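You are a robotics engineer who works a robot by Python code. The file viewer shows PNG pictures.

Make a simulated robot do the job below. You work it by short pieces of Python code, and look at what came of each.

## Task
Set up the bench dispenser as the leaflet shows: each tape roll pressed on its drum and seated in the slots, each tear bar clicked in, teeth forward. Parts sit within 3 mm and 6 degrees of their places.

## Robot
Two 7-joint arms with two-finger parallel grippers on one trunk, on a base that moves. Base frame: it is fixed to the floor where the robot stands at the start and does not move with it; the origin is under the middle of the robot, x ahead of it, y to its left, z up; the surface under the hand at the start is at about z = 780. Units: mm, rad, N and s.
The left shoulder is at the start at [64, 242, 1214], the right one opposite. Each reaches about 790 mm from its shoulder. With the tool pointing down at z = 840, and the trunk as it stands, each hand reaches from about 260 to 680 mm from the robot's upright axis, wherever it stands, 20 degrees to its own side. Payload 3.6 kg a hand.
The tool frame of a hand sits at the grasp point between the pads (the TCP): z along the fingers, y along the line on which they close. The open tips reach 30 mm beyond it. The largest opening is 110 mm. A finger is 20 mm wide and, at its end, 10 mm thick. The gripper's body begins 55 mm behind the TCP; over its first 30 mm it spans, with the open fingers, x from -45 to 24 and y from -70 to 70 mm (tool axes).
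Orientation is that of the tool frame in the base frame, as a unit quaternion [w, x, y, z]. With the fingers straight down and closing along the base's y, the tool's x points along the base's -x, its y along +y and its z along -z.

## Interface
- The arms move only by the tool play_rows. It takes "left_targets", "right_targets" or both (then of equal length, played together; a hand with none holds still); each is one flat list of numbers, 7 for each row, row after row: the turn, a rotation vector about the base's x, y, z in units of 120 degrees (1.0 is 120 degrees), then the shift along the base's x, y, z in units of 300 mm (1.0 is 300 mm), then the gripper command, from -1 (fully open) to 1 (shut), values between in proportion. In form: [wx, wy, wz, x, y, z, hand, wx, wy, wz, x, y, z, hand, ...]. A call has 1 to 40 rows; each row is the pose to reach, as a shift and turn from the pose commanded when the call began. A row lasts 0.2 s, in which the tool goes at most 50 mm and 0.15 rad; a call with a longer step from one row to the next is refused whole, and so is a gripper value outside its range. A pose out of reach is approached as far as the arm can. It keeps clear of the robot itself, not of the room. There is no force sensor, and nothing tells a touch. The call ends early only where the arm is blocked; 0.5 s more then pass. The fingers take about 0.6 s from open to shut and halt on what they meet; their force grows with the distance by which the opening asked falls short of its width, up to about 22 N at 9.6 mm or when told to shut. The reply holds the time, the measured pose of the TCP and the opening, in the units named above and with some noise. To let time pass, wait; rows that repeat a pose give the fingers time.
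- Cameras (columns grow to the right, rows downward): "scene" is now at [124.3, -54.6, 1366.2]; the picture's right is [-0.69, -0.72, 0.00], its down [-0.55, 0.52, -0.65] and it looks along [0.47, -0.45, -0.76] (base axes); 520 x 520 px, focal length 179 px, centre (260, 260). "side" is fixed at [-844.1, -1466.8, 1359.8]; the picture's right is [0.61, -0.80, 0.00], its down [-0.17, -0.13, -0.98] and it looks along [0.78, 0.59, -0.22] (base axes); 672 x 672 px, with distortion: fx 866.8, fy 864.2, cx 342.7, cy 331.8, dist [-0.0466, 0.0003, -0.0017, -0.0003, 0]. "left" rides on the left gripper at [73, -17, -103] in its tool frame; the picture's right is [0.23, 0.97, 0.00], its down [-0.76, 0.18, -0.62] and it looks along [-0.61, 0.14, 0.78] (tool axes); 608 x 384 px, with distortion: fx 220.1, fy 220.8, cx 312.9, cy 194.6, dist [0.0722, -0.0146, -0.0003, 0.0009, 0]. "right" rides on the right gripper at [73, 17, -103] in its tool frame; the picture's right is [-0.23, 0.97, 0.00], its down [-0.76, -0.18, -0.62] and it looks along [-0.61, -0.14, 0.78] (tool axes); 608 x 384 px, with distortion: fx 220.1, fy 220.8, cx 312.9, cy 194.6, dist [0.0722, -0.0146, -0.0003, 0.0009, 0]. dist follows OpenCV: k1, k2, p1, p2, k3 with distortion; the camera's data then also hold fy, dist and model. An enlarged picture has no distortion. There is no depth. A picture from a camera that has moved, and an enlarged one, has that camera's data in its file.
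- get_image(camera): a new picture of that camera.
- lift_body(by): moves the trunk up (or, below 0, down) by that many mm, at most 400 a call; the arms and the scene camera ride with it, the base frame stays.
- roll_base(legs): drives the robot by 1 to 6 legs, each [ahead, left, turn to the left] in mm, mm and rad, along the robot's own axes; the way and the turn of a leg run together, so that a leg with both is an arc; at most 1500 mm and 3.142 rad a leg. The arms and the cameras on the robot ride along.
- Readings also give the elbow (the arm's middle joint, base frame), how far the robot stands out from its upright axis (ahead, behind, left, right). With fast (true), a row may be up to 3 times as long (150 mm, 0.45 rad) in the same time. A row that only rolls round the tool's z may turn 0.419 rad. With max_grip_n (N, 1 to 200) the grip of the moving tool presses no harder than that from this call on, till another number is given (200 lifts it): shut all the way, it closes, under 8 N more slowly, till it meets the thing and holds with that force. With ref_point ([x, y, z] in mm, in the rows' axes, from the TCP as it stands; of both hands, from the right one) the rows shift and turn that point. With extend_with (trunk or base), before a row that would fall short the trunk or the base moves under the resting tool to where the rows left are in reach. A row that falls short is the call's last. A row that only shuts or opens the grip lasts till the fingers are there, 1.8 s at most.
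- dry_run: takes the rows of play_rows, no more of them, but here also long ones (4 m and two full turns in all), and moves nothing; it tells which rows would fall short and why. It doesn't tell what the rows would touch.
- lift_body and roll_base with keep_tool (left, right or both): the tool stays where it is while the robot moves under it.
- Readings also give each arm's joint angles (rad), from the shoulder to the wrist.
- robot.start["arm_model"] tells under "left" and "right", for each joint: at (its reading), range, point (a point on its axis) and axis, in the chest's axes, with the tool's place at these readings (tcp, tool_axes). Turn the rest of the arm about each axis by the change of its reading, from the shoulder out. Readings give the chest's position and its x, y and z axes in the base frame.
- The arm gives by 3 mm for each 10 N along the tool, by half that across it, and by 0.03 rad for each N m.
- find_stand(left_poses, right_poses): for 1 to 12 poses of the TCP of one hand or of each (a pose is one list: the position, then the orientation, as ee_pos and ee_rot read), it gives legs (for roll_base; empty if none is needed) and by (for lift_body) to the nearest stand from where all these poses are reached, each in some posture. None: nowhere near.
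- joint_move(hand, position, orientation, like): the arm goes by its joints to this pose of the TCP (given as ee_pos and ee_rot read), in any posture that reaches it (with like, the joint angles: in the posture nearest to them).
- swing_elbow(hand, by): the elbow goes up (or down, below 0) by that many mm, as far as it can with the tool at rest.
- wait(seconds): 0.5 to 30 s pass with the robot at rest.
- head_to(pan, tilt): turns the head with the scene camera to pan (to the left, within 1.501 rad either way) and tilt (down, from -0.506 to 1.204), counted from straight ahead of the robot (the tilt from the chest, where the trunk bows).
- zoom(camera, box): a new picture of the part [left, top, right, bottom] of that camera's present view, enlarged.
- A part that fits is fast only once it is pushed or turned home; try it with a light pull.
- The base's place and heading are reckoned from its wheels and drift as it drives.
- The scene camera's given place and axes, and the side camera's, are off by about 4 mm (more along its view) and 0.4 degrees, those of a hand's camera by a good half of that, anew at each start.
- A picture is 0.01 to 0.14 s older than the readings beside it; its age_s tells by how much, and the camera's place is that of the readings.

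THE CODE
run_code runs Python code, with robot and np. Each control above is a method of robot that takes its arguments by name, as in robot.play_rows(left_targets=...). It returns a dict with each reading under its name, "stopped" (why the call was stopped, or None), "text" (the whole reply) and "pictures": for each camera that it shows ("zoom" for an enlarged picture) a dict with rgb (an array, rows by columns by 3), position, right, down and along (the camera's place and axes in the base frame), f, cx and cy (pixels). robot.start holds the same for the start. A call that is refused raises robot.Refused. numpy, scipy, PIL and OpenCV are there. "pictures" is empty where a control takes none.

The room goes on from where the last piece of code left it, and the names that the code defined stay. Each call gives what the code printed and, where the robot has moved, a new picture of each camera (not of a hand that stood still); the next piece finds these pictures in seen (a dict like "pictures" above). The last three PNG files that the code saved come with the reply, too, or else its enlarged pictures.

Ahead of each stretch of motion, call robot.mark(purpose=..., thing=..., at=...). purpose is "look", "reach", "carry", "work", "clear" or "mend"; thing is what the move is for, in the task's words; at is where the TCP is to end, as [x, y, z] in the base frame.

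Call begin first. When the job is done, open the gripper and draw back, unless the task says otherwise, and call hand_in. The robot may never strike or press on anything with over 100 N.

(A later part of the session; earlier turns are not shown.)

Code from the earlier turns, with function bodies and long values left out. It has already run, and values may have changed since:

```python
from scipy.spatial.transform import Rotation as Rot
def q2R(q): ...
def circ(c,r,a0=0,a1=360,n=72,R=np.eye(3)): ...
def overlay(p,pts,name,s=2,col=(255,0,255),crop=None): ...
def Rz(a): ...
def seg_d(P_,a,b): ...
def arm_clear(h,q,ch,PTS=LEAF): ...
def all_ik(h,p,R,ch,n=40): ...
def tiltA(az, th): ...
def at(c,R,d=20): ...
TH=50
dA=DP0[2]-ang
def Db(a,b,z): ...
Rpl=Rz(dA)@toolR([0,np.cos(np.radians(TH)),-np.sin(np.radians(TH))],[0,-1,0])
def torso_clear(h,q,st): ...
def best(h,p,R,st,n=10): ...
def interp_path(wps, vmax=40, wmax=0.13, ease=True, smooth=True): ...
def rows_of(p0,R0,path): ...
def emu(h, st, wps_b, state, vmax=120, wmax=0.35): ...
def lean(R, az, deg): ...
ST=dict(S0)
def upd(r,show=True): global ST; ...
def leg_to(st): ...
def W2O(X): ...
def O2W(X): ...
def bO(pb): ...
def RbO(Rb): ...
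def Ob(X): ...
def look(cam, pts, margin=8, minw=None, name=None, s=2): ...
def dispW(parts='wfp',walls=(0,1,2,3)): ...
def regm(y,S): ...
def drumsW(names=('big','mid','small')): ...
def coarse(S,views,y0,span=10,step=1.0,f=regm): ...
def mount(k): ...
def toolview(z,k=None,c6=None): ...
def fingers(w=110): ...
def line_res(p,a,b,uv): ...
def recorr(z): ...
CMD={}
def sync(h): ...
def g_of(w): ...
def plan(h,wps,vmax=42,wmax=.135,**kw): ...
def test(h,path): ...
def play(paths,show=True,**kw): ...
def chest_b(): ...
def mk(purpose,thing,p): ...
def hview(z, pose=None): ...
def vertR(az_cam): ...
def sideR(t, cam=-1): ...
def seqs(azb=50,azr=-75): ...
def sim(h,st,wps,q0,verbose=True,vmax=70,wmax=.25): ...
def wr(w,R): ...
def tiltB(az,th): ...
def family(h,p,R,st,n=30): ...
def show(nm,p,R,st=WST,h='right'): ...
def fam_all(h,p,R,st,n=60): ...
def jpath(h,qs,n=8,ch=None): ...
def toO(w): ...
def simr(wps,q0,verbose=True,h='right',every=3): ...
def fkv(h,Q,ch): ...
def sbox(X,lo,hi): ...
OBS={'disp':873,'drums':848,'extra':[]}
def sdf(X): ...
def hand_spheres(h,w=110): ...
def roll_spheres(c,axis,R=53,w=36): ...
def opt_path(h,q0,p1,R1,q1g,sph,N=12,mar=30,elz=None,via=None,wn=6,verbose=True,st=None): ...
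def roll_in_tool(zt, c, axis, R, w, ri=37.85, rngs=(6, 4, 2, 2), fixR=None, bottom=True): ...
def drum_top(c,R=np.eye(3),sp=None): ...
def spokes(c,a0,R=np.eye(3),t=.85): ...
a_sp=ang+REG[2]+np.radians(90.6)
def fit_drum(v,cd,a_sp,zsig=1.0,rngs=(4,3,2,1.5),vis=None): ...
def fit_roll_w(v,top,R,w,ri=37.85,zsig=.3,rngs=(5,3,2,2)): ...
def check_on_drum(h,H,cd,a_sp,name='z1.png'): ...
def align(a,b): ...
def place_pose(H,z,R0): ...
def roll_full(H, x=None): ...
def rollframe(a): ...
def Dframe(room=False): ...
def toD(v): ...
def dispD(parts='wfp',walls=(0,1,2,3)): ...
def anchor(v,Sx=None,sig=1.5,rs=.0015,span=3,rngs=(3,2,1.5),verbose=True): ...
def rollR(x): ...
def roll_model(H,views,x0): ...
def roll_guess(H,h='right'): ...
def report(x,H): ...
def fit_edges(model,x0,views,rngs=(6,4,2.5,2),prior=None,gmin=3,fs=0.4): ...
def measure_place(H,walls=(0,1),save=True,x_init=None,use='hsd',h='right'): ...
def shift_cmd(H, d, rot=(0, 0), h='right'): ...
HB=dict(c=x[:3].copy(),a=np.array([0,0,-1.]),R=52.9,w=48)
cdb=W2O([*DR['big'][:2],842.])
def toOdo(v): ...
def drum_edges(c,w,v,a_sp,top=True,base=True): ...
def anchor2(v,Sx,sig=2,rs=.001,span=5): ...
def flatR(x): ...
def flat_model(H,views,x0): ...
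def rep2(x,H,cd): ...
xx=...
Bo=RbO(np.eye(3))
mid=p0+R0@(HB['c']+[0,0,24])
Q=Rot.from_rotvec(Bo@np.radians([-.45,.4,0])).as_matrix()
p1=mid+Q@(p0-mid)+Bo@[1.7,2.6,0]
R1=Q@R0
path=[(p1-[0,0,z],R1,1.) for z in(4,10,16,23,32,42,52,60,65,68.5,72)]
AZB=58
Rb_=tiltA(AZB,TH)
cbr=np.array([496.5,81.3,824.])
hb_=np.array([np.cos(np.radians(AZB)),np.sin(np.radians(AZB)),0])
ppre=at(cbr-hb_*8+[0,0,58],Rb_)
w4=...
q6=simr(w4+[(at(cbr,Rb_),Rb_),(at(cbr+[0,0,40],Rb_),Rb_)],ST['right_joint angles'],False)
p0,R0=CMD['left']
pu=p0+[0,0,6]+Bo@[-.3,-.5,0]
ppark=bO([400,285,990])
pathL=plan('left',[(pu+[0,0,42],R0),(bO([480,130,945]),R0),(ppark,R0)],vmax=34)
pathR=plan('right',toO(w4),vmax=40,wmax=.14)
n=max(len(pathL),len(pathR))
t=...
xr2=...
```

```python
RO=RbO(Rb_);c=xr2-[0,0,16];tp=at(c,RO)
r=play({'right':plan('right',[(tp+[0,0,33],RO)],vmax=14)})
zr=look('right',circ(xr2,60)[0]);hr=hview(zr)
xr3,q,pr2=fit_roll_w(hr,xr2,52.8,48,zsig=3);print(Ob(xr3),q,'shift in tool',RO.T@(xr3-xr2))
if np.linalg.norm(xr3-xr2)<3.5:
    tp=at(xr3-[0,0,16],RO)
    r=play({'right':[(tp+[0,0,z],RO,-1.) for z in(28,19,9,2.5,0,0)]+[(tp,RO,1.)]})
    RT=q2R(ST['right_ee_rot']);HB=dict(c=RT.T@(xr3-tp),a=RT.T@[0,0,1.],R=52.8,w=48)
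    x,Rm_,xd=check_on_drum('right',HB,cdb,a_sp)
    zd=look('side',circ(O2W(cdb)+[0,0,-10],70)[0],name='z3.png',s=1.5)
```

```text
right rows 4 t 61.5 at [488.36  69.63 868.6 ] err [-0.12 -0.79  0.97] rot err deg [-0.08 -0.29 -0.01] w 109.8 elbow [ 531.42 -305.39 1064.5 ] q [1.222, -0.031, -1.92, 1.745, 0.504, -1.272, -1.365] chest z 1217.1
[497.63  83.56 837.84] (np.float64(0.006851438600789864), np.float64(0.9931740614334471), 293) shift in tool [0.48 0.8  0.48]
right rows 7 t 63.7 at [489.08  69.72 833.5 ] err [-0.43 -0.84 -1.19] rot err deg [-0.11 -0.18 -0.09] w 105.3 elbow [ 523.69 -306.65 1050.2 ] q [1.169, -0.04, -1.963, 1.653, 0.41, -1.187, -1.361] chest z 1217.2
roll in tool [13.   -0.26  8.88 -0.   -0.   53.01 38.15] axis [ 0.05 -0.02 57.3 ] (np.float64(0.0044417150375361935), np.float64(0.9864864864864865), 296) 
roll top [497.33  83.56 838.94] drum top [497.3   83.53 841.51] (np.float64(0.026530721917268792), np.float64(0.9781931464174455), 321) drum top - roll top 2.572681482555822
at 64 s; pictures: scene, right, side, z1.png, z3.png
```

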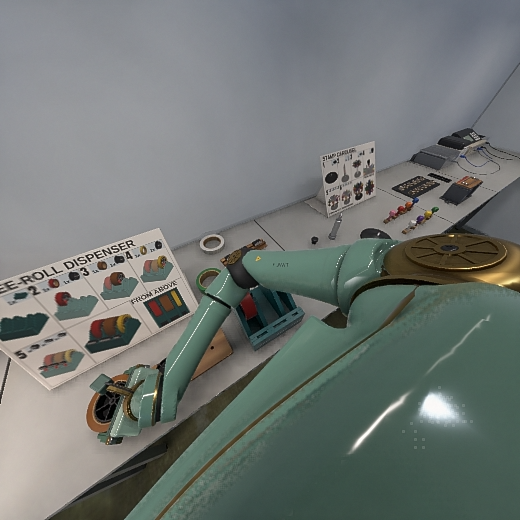

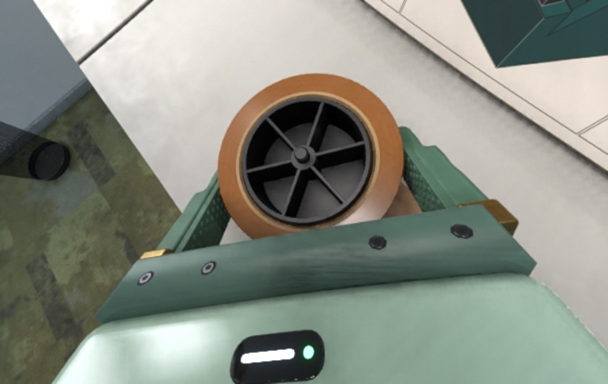

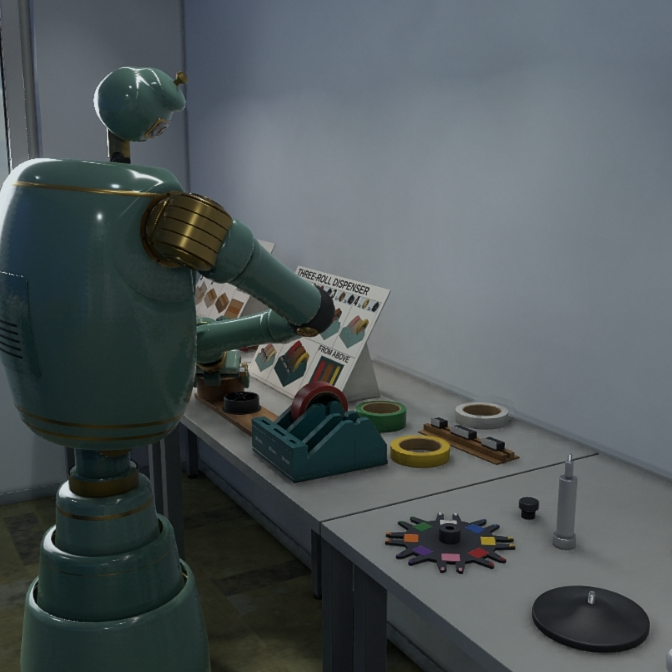

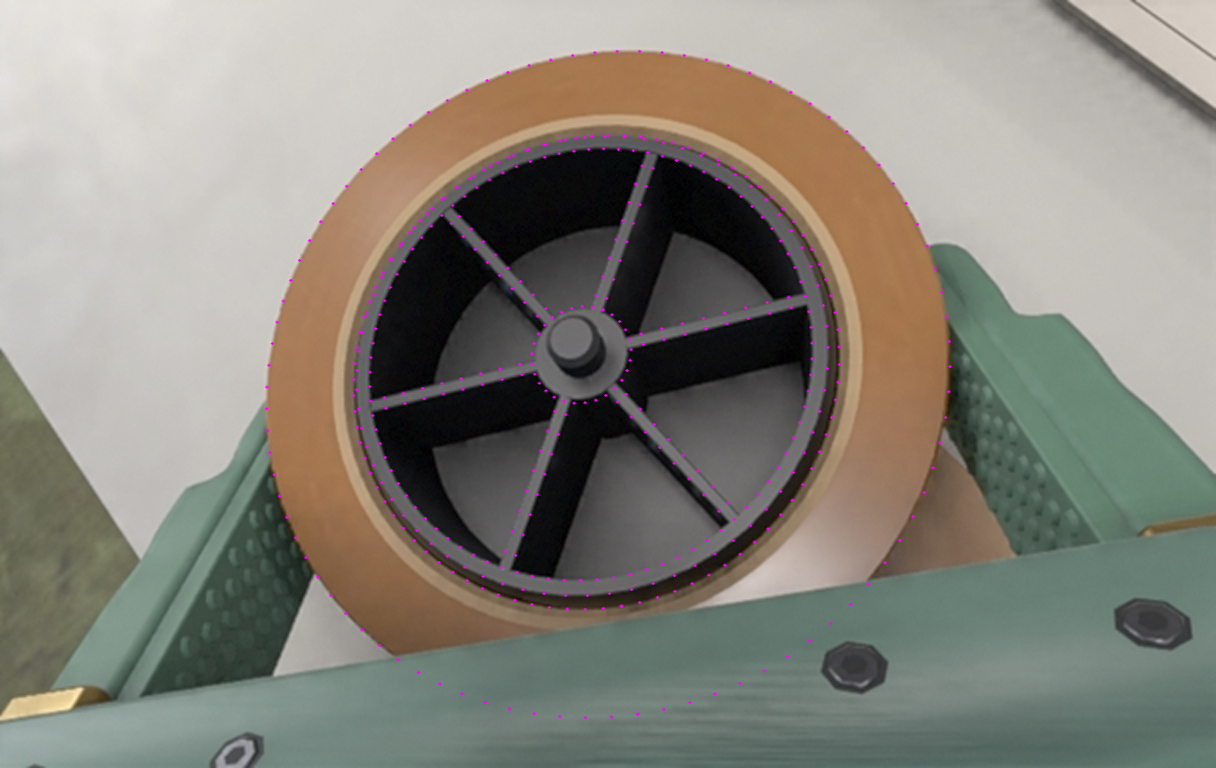

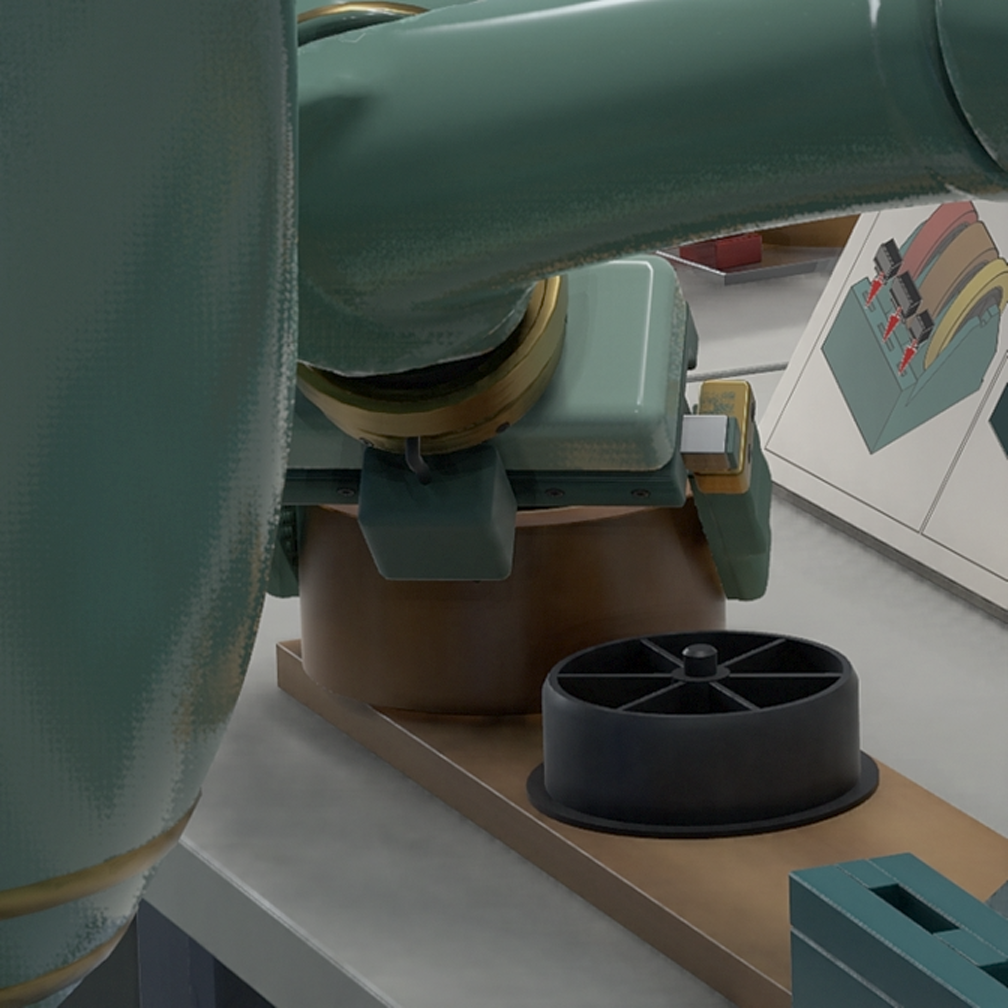

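```python
HB['c']=x[:3].copy();HB['a']=Rm_[:,2].copy()
p0,R0=CMD['right']
pp,Rpp=place_pose(HB,934,Rpl);pp=pp-Rz(dA)@[1.5,-3.1,0]
mk('carry','brown tape roll with its drum',bO(pp-[0,0,82]))
r=play({'right':plan('right',[(p0+[0,0,12],R0),(p0+[0,0,45],R0)],vmax=13)})
x,Rm_,xd=check_on_drum('right',HB,cdb,a_sp)
HB['c']=x[:3].copy();HB['a']=Rm_[:,2].copy()
pp,Rpp=place_pose(HB,934,Rpl);pp=pp-Rz(dA)@[1.5,-3.1,0]
br_s=hand_spheres('right',105)+roll_spheres(HB['c']-HB['a']*25,HB['a'],R=54,w=58)
OBS['disp']=873;OBS['extra']=[([455,-78,700],[540,4,824]),([492,-312,700],[600,-270,906])]
w5,q7=opt_path('right',ST['right_joint angles'],pp,Rpp,[.6,1.45,-.8,2.25,1.95,-.9,-.6],br_s,N=14,via=[0,0,0,.3,0,-.3,0],mar=28)
path=plan('right',toO(w5),vmax=38,wmax=.125);t=test('right',path);print(t)
print(robot.dry_run(right_targets=rows_of(*CMD['right'],plan('right',toO(w5+[(pp-[0,0,82],Rpp)]),vmax=60,wmax=.2)))['text'])
```

```text
right rows 5 t 65.2 at [489.24  70.12 880.9 ] err [-0.28 -0.45  1.21] rot err deg [-0.13 -0.06  0.07] w 105.3 elbow [ 532.75 -304.92 1072.2 ] q [1.241, -0.028, -1.897, 1.77, 0.543, -1.292, -1.375] chest z 1217.1
roll in tool [12.96 -0.28  8.94 -0.    0.   53.02 38.15] axis [ 0.15 -0.07 57.3 ] (np.float64(0.01453440416288539), np.float64(0.9801980198019802), 303) 
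roll top [497.29  83.61 883.85] drum top [497.26  83.58 886.46] (np.float64(0.03691414207106531), np.float64(0.9785276073619632), 326) drum top - roll top 2.61096441481277
[496.  43. 900.] [ 0.3  0.6 -0.7] [ 1.28  0.09 -1.83  1.89  0.69 -1.24 -1.35] el [ 550. -340. 1083.] d 21 to 72
[503.  14. 919.] [ 0.2  0.6 -0.7] [ 1.32  0.21 -1.76  1.99  0.83 -1.18 -1.31] el [ 561. -376. 1096.] d 28 to 88
[509. -16. 937.] [ 0.2  0.6 -0.8] [ 1.35  0.34 -1.71  2.07  0.97 -1.12 -1.27] el [ 565. -413. 1109.] d 40 to 104
[515. -47. 954.] [ 0.1  0.6 -0.8] [ 1.37  0.46 -1.67  2.14  1.12 -1.06 -1.23] el [ 564. -450. 1121.] d 54 to 121
[520. -78. 971.] [ 0.   0.7 -0.8] [ 1.39  0.58 -1.63  2.2   1.26 -1.01 -1.19] el [ 558. -488. 1132.] d 69 to 137
[ 525. -109.  986.] [-0.   0.7 -0.7] [ 1.41  0.71 -1.59  2.24  1.4  -0.95 -1.14] el [ 546. -525. 1143.] d 84 to 138
[ 530. -140.  999.] [-0.   0.7 -0.7] [ 1.42  0.84 -1.57  2.28  1.53 -0.9  -1.1 ] el [ 529. -560. 1153.] d 89 to 140
[ 535. -171. 1011.] [-0.   0.7 -0.7] [ 1.42  0.97 -1.55  2.31  1.66 -0.85 -1.05] el [ 507. -593. 1163.] d 78 to 139
[ 539. -202. 1019.] [-0.   0.7 -0.7] [ 1.42  1.1  -1.53  2.34  1.78 -0.82 -1.01] el [ 480. -623. 1172.] d 69 to 142
[ 543. -234. 1024.] [-0.   0.8 -0.7] [ 1.42  1.23 -1.53  2.36  1.89 -0.79 -0.96] el [ 450. -648. 1181.] d 60 to 149
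[ 546. -266. 1022.] [ 0.   0.8 -0.7] [ 1.41  1.35 -1.53  2.36  1.98 -0.77 -0.91] el [ 420. -667. 1189.] d 50 to 156
[ 547. -300. 1012.] [ 0.   0.7 -0.7] [ 1.39  1.45 -1.55  2.36  2.05 -0.77 -0.86] el [ 391. -682. 1196.] d 38 to 162
[ 546. -335.  990.] [ 0.   0.7 -0.7] [ 1.36  1.53 -1.59  2.32  2.09 -0.79 -0.81] el [ 369. -690. 1201.] d 16 to 168
[ 543. -373.  949.] [ 0.   0.6 -0.8] [ 1.3   1.56 -1.64  2.25  2.09 -0.83 -0.76] el [ 359. -693. 1201.] d 5 to 177
(25, 'every row is in reach')
every row is in reach
at 65 s; pictures: scene, right, side, z1.png
```

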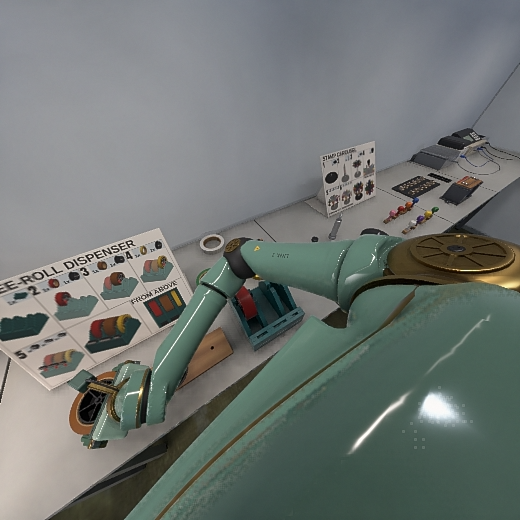

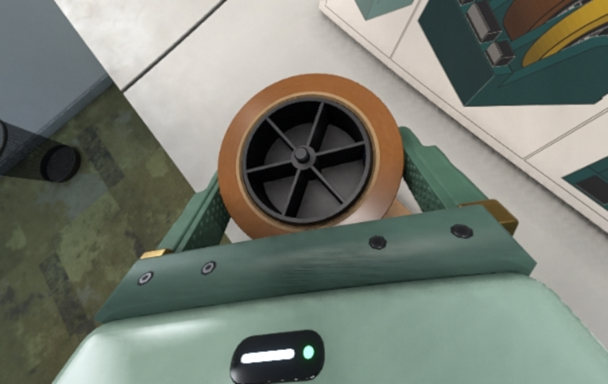

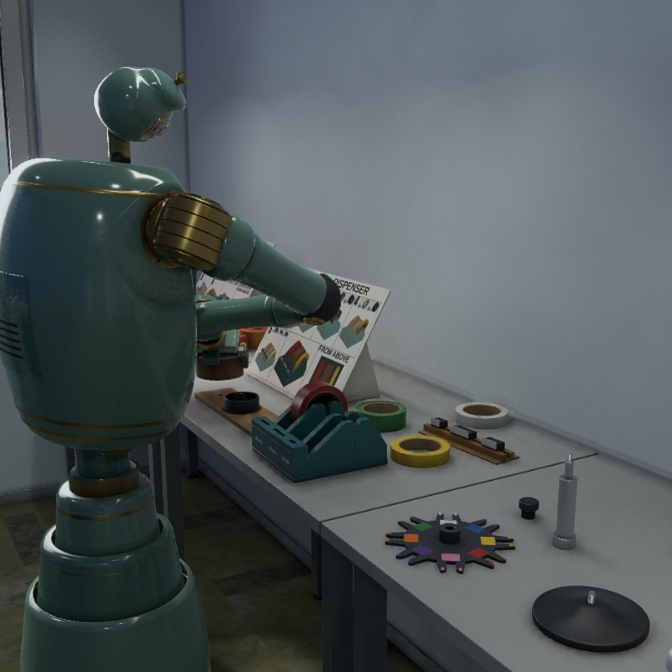

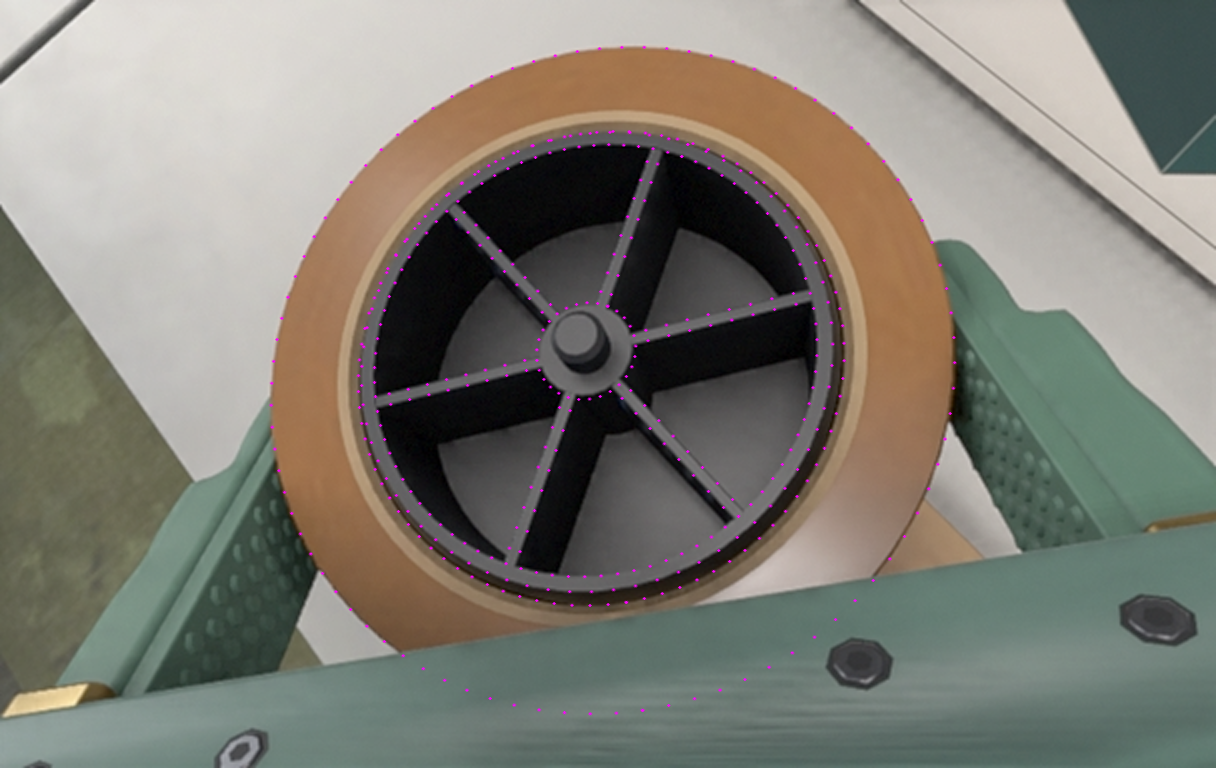

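```python
w5b=w5[:-3]+[(w5[-3][0]+[0,-8,2],w5[-3][1]),(pp+[1,16,50],w5[-2][1]),(pp+[0,1,20],Rpp),(pp,Rpp)]
path=plan('right',toO(w5b),vmax=38,wmax=.125);t=test('right',path);print(t)
sc=np.array([s[0] for s in br_s]);sr=np.array([s[1] for s in br_s])
print([round(float((sdf(np.array([Ob(p+R@c) for c in sc]))-sr).min())) for p,R,g in path])
if 'every row' in t[1]:
    r=play({'right':path});POFF=np.array([1.5,-3.1,0,0,0])
    out,V=measure_place(HB,walls=(1,2))
```

```text
(25, 'every row is in reach')
[22, 21, 24, 31, 38, 46, 54, 63, 72, 80, 91, 90, 83, 78, 72, 68, 63, 55, 50, 45, 37, 30, 16, 7, 5]
right rows 25 t 70.8 at [ 544.24 -374.24  949.5 ] err [ 0.77 -1.16  0.32] rot err deg [ 0.13 -0.08  0.27] w 105.1 elbow [ 357.33 -695.56 1200.6 ] q [1.227, 1.566, -1.557, 2.246, 2.105, -0.841, -0.771] chest z 1217.1
anchor r [-1.47  4.54 -0.72] [ 0.28 -0.1  -0.07] (np.float64(0.036694797422733856), np.float64(0.9939819458375125), 997)
anchor s [-0.01  0.24  0.04] [-0.05  0.01  0.05] (np.float64(0.01185027622783303), np.float64(0.9837476099426387), 1046)
anchor d [0.02 0.11 0.01] [ 0.    0.   -0.01] (np.float64(0.007290433544577476), np.float64(0.9765166340508806), 1022)
hand (np.float64(0.03042846954850545), np.float64(0.9774011299435028), 885)
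  mid: da -0.51 db -2.30 z 934.00   roll about a -0.14 deg, yaw 0.69 deg
scene+side (np.float64(0.02166992506605286), np.float64(0.8902077151335311), 1011)
  mid: da 0.54 db -0.23 z 932.98   roll about a -0.54 deg, yaw 0.40 deg
all (np.float64(0.07545393093549338), np.float64(0.866517524235645), 1341)
  mid: da -0.84 db -2.68 z 934.00   roll about a 0.07 deg, yaw 0.56 deg
at 71 s; pictures: scene, right, side, z1.png, z2.png, z3.png
```

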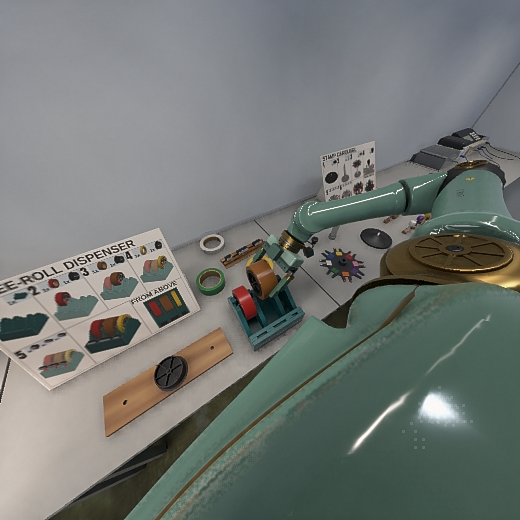

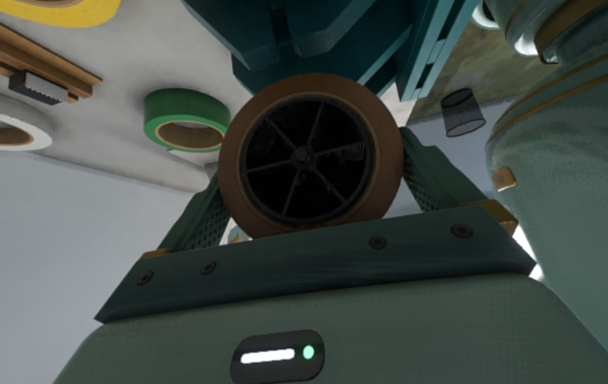

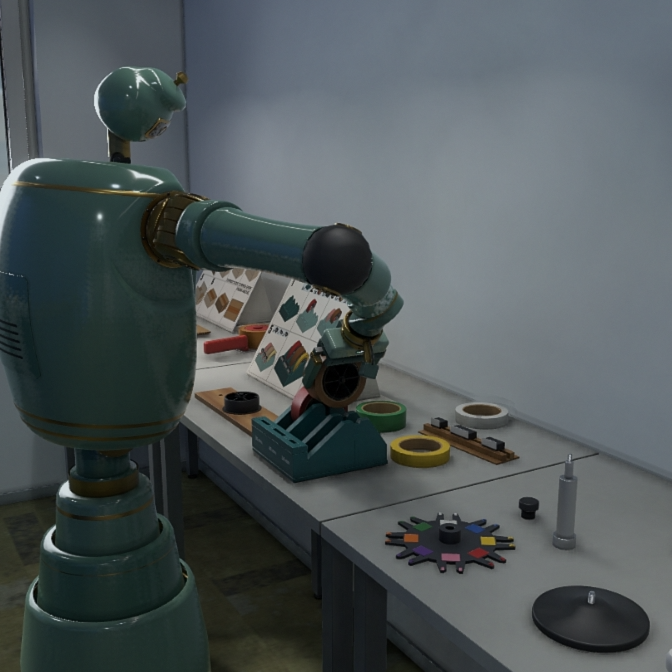

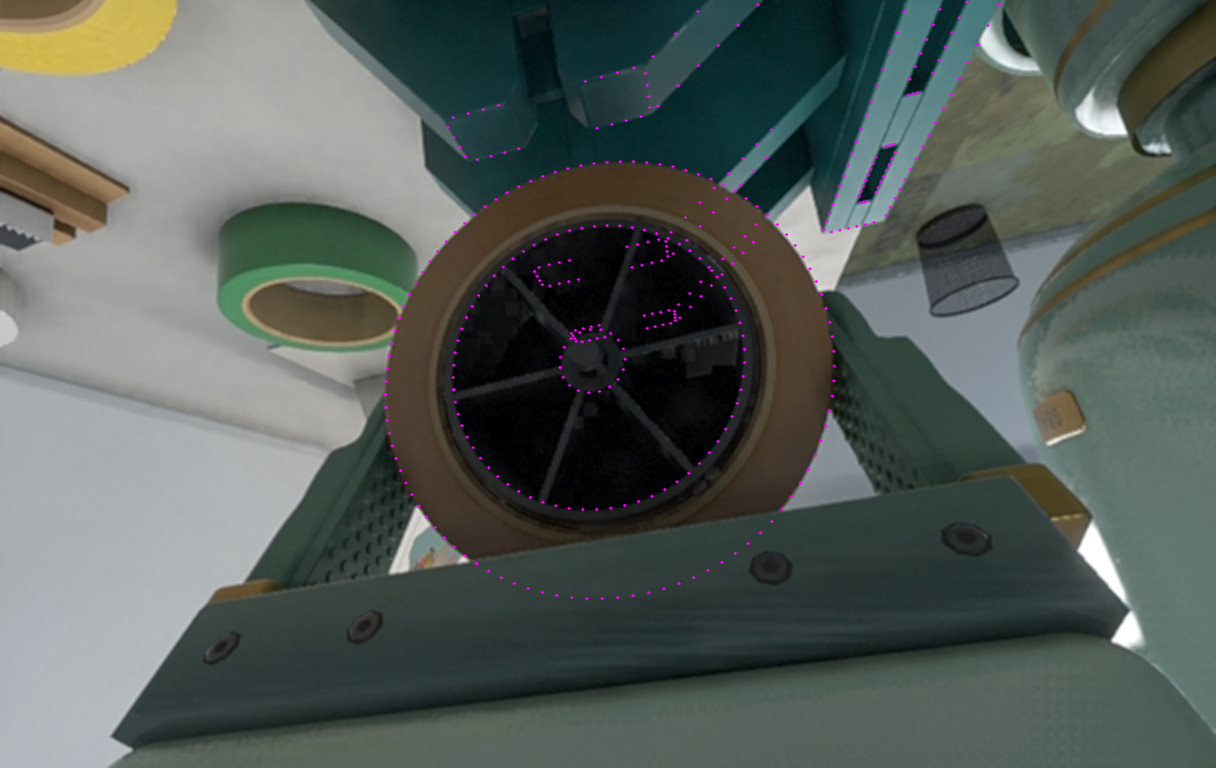

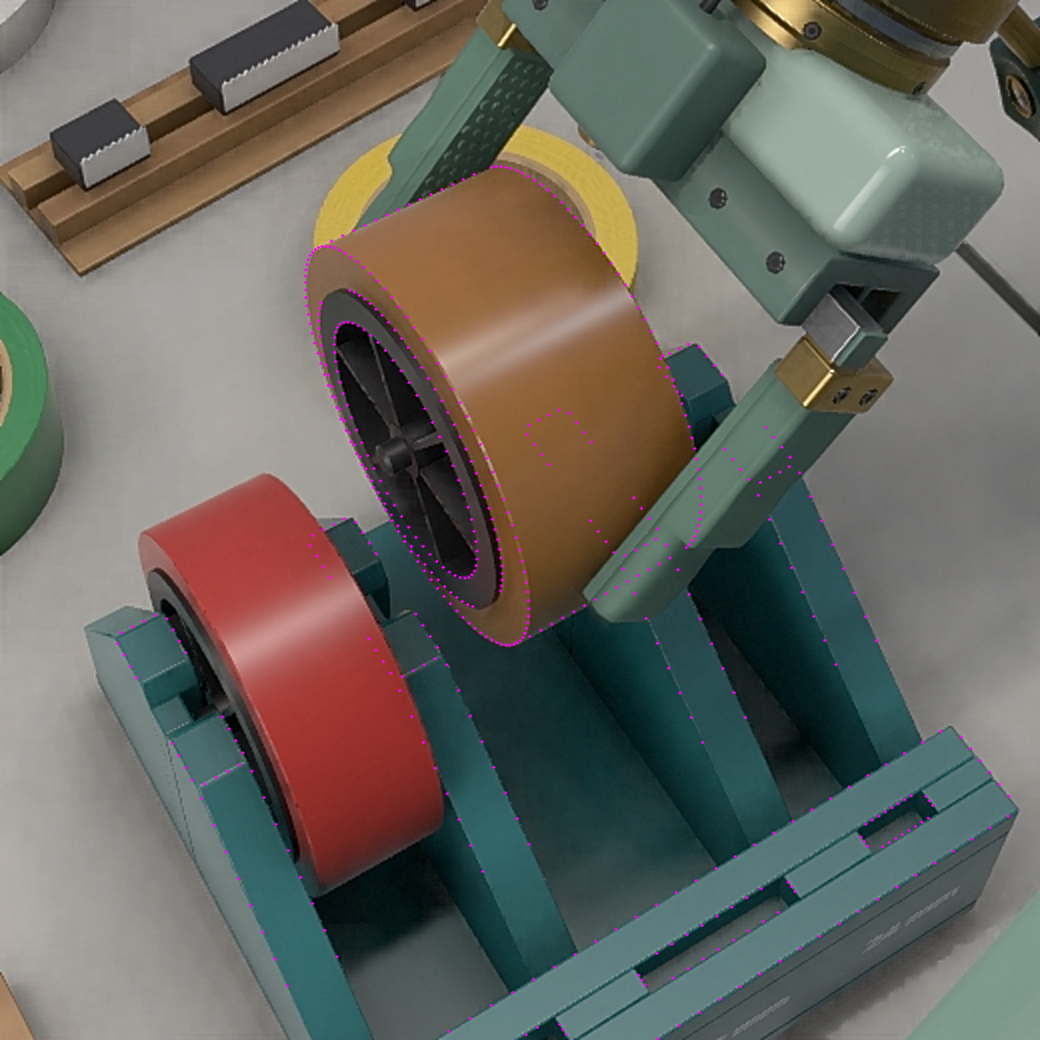

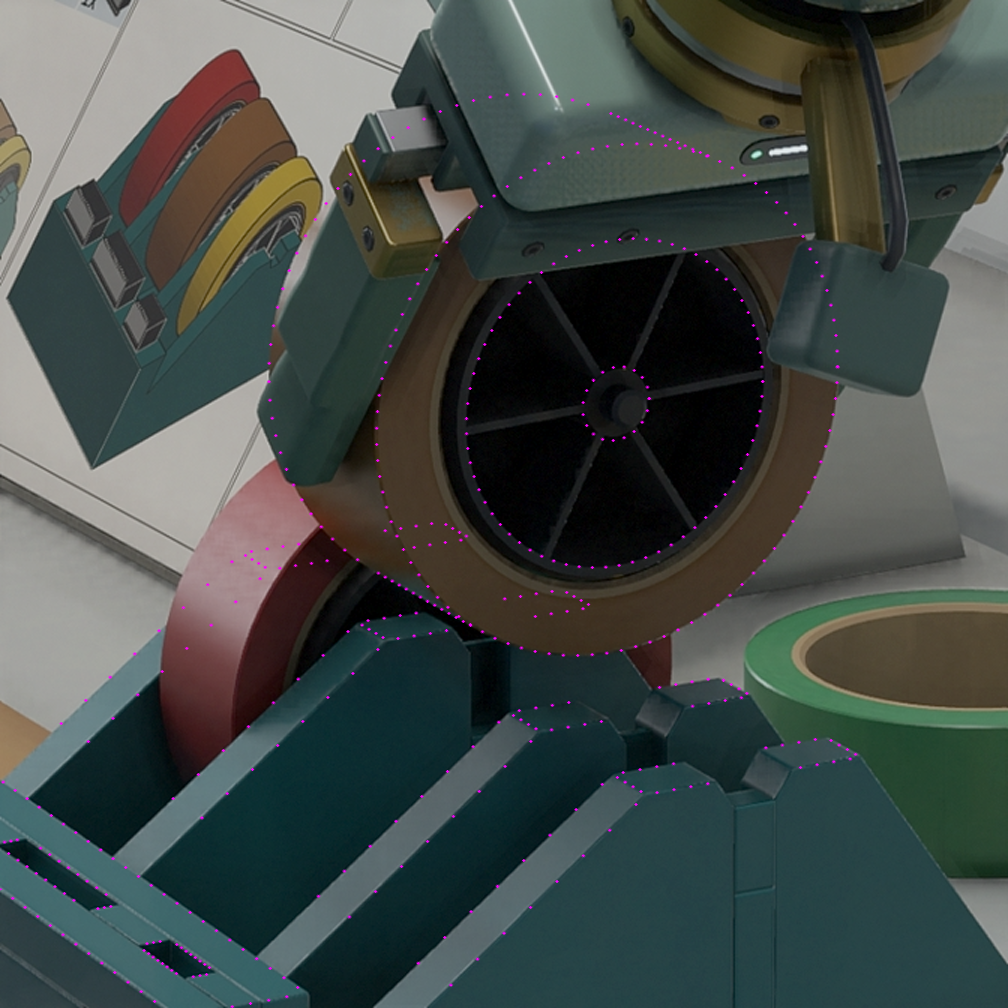

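```python
xa=out['all'];POFF=xa-roll_guess(HB);POFF[3:]=0
p1,R1=shift_cmd(HB,[.7,2.5,-4.5],(0,-.35));p2=p1-[0,0,12]
r=play({'right':plan('right',[(p1,R1),(p2,R1)],vmax=7)})
out,V=measure_place(HB,walls=(1,2))
```

```text
right rows 4 t 71.8 at [ 543.06 -372.25  933.5 ] err [-1.06 -1.65  0.82] rot err deg [ 0.   -0.06  0.02] w 105.1 elbow [ 364.41 -693.81 1195.5 ] q [1.192, 1.536, -1.58, 2.227, 2.051, -0.784, -0.782] chest z 1217.1
anchor r [ 0.02  4.91 -0.7 ] [ 0.12  0.17 -0.01] (np.float64(0.034550854878989054), np.float64(0.9871541501976284), 1012)
anchor s [ 0.05  0.16 -0.2 ] [-0.05  0.01  0.04] (np.float64(0.010192455269039608), np.float64(0.9866920152091255), 1052)
anchor d [0.16 0.23 0.03] [ 0.  0. -0.] (np.float64(0.007731684413957533), np.float64(0.9815533980582525), 1030)
hand (np.float64(0.016283960318734126), np.float64(0.9704880817253121), 881)
  mid: da -0.87 db -0.17 z 918.07   roll about a 0.24 deg, yaw -0.11 deg
scene+side (np.float64(0.02220137357366604), np.float64(0.9175257731958762), 1164)
  mid: da -0.90 db 0.47 z 917.33   roll about a -0.04 deg, yaw 0.05 deg
all (np.float64(0.02835436690968557), np.float64(0.8748091603053435), 1310)
  mid: da -0.88 db 0.45 z 917.41   roll about a -0.10 deg, yaw 0.06 deg
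at 72 s; pictures: scene, right, side, z1.png, z2.png, z3.png
```

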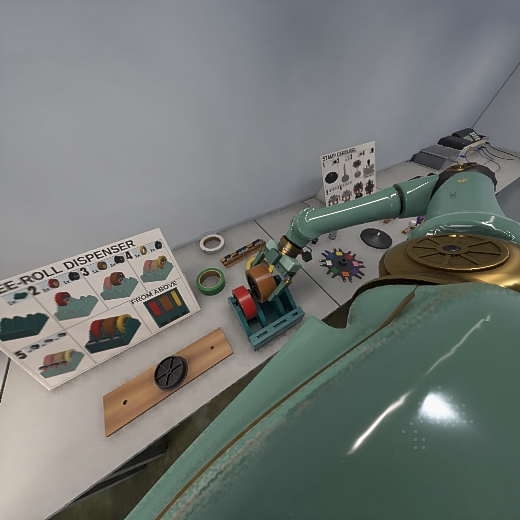

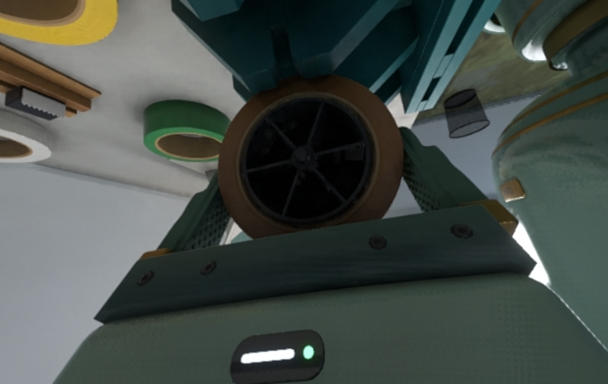

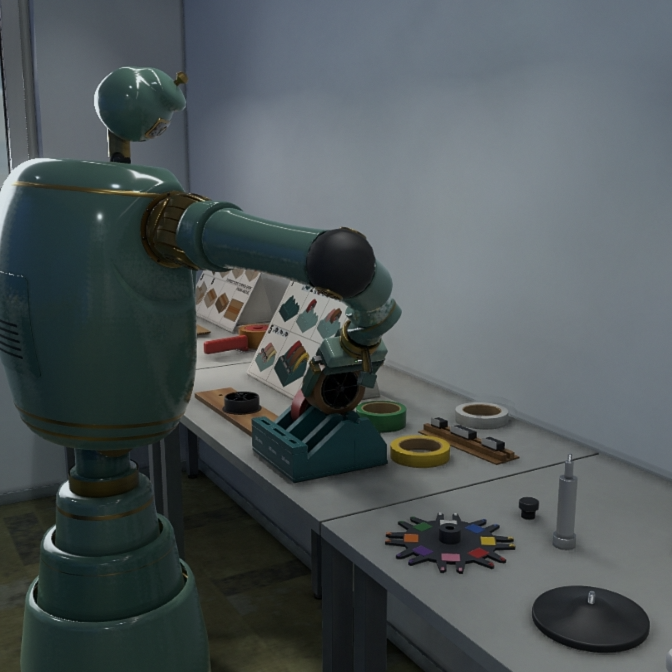

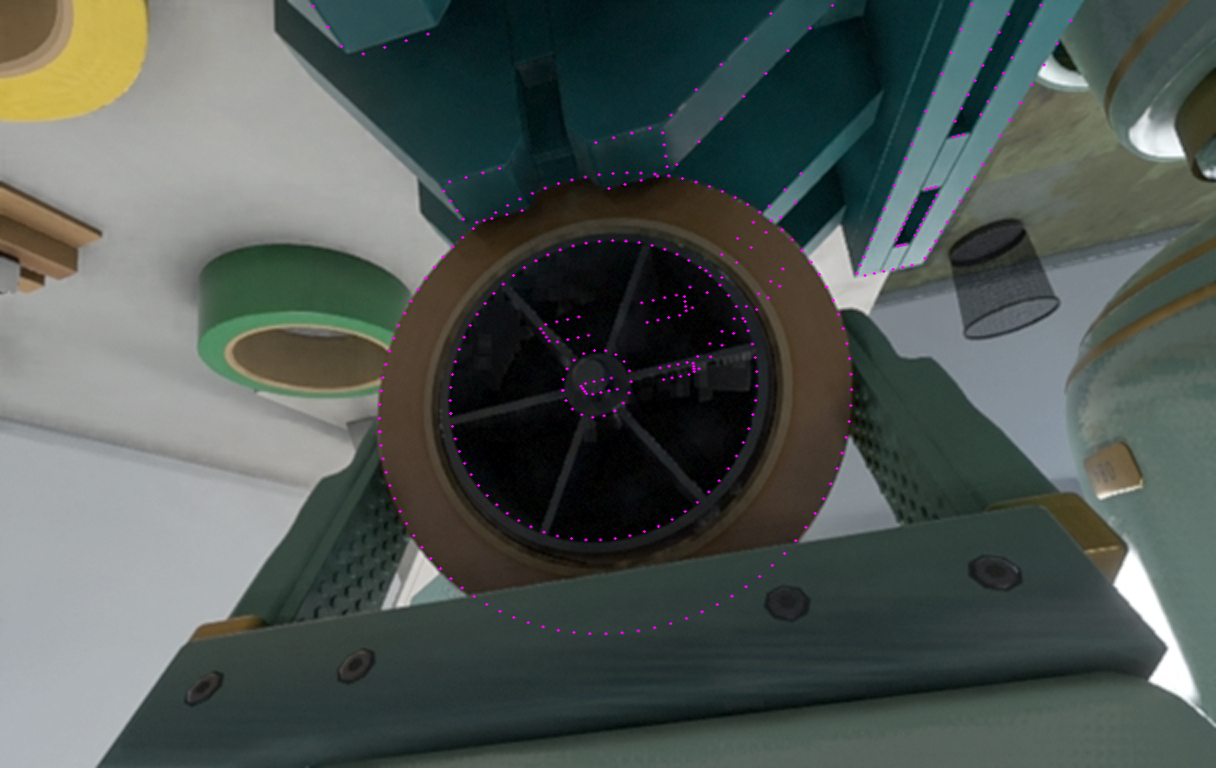

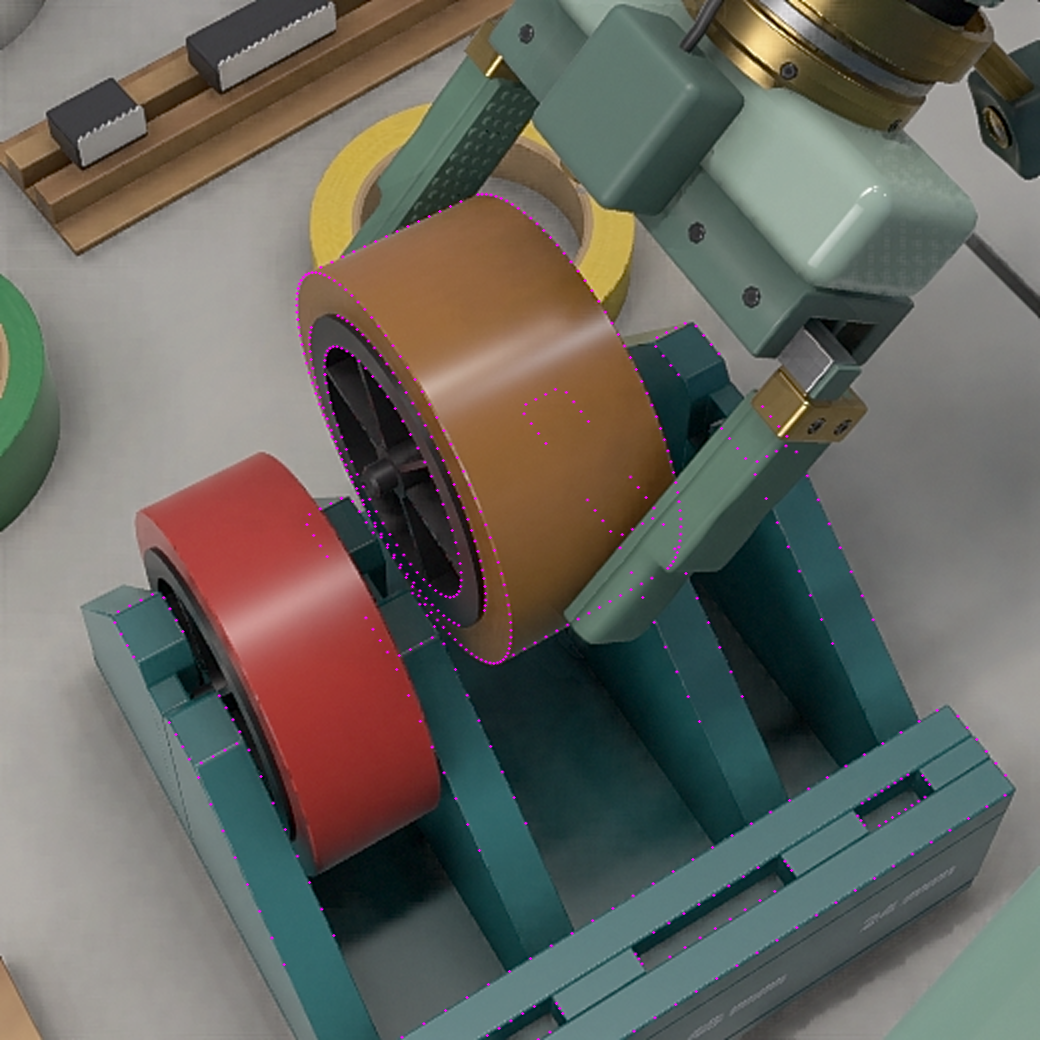

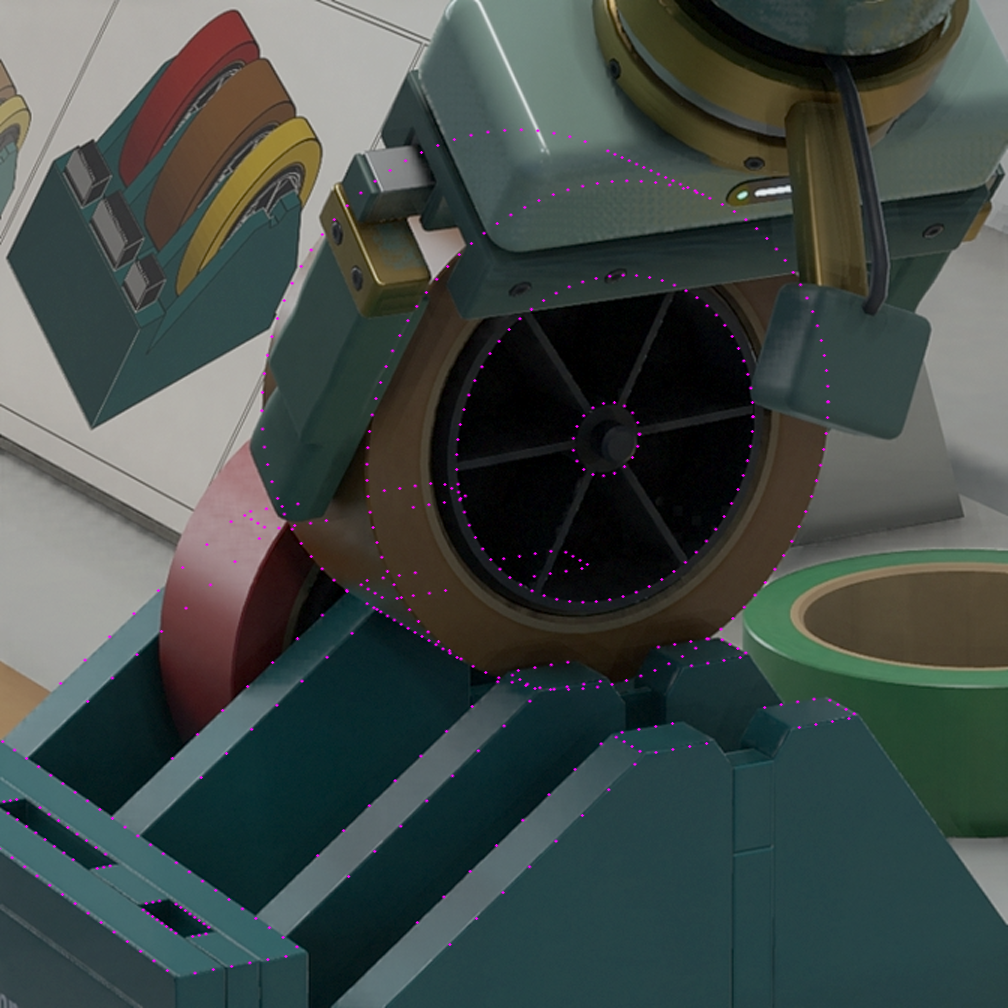

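```python
xa=out['all'];POFF=xa-roll_guess(HB);POFF[3:]=0
p1,R1=shift_cmd(HB,[.8,-.6,-1.5])
r=play({'right':[(p1-[0,0,z],R1,1.) for z in(0,4,10,19,29,36)]})
out,V=measure_place(HB,walls=(1,2))
```

```text
right rows 6 t 73.6 at [ 546.07 -371.16  896.3 ] err [1.18 0.05 1.12] rot err deg [-0.11 -0.03  0.13] w 105.1 elbow [ 375.65 -688.31 1182.3 ] q [1.122, 1.477, -1.614, 2.154, 2.009, -0.693, -0.866] chest z 1217.1
anchor r [-1.45  3.13 -0.82] [ 0.31 -0.09 -0.18] (np.float64(0.05111696233292734), np.float64(0.9836065573770492), 1037)
anchor s [0.01 0.23 0.26] [-0.03  0.    0.03] (np.float64(0.013066281227448741), np.float64(0.9829059829059829), 1053)
anchor d [-0.08 -0.01  0.17] [-0.   -0.01 -0.  ] (np.float64(0.00709896448504644), np.float64(0.9814271749755621), 1023)
hand (np.float64(0.02537472724273747), np.float64(0.9699519230769231), 832)
  mid: da 0.73 db 0.75 z 880.21   roll about a 0.09 deg, yaw 0.30 deg
scene+side (np.float64(0.017793644920744433), np.float64(0.9183673469387755), 1078)
  mid: da 0.57 db 0.57 z 879.99   roll about a -0.20 deg, yaw 0.02 deg
all (np.float64(0.024612267760168827), np.float64(0.9089376053962901), 1186)
  mid: da 0.71 db 0.53 z 880.04   roll about a -0.30 deg, yaw 0.12 deg
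at 74 s; pictures: scene, right, side, z1.png, z2.png, z3.png
```

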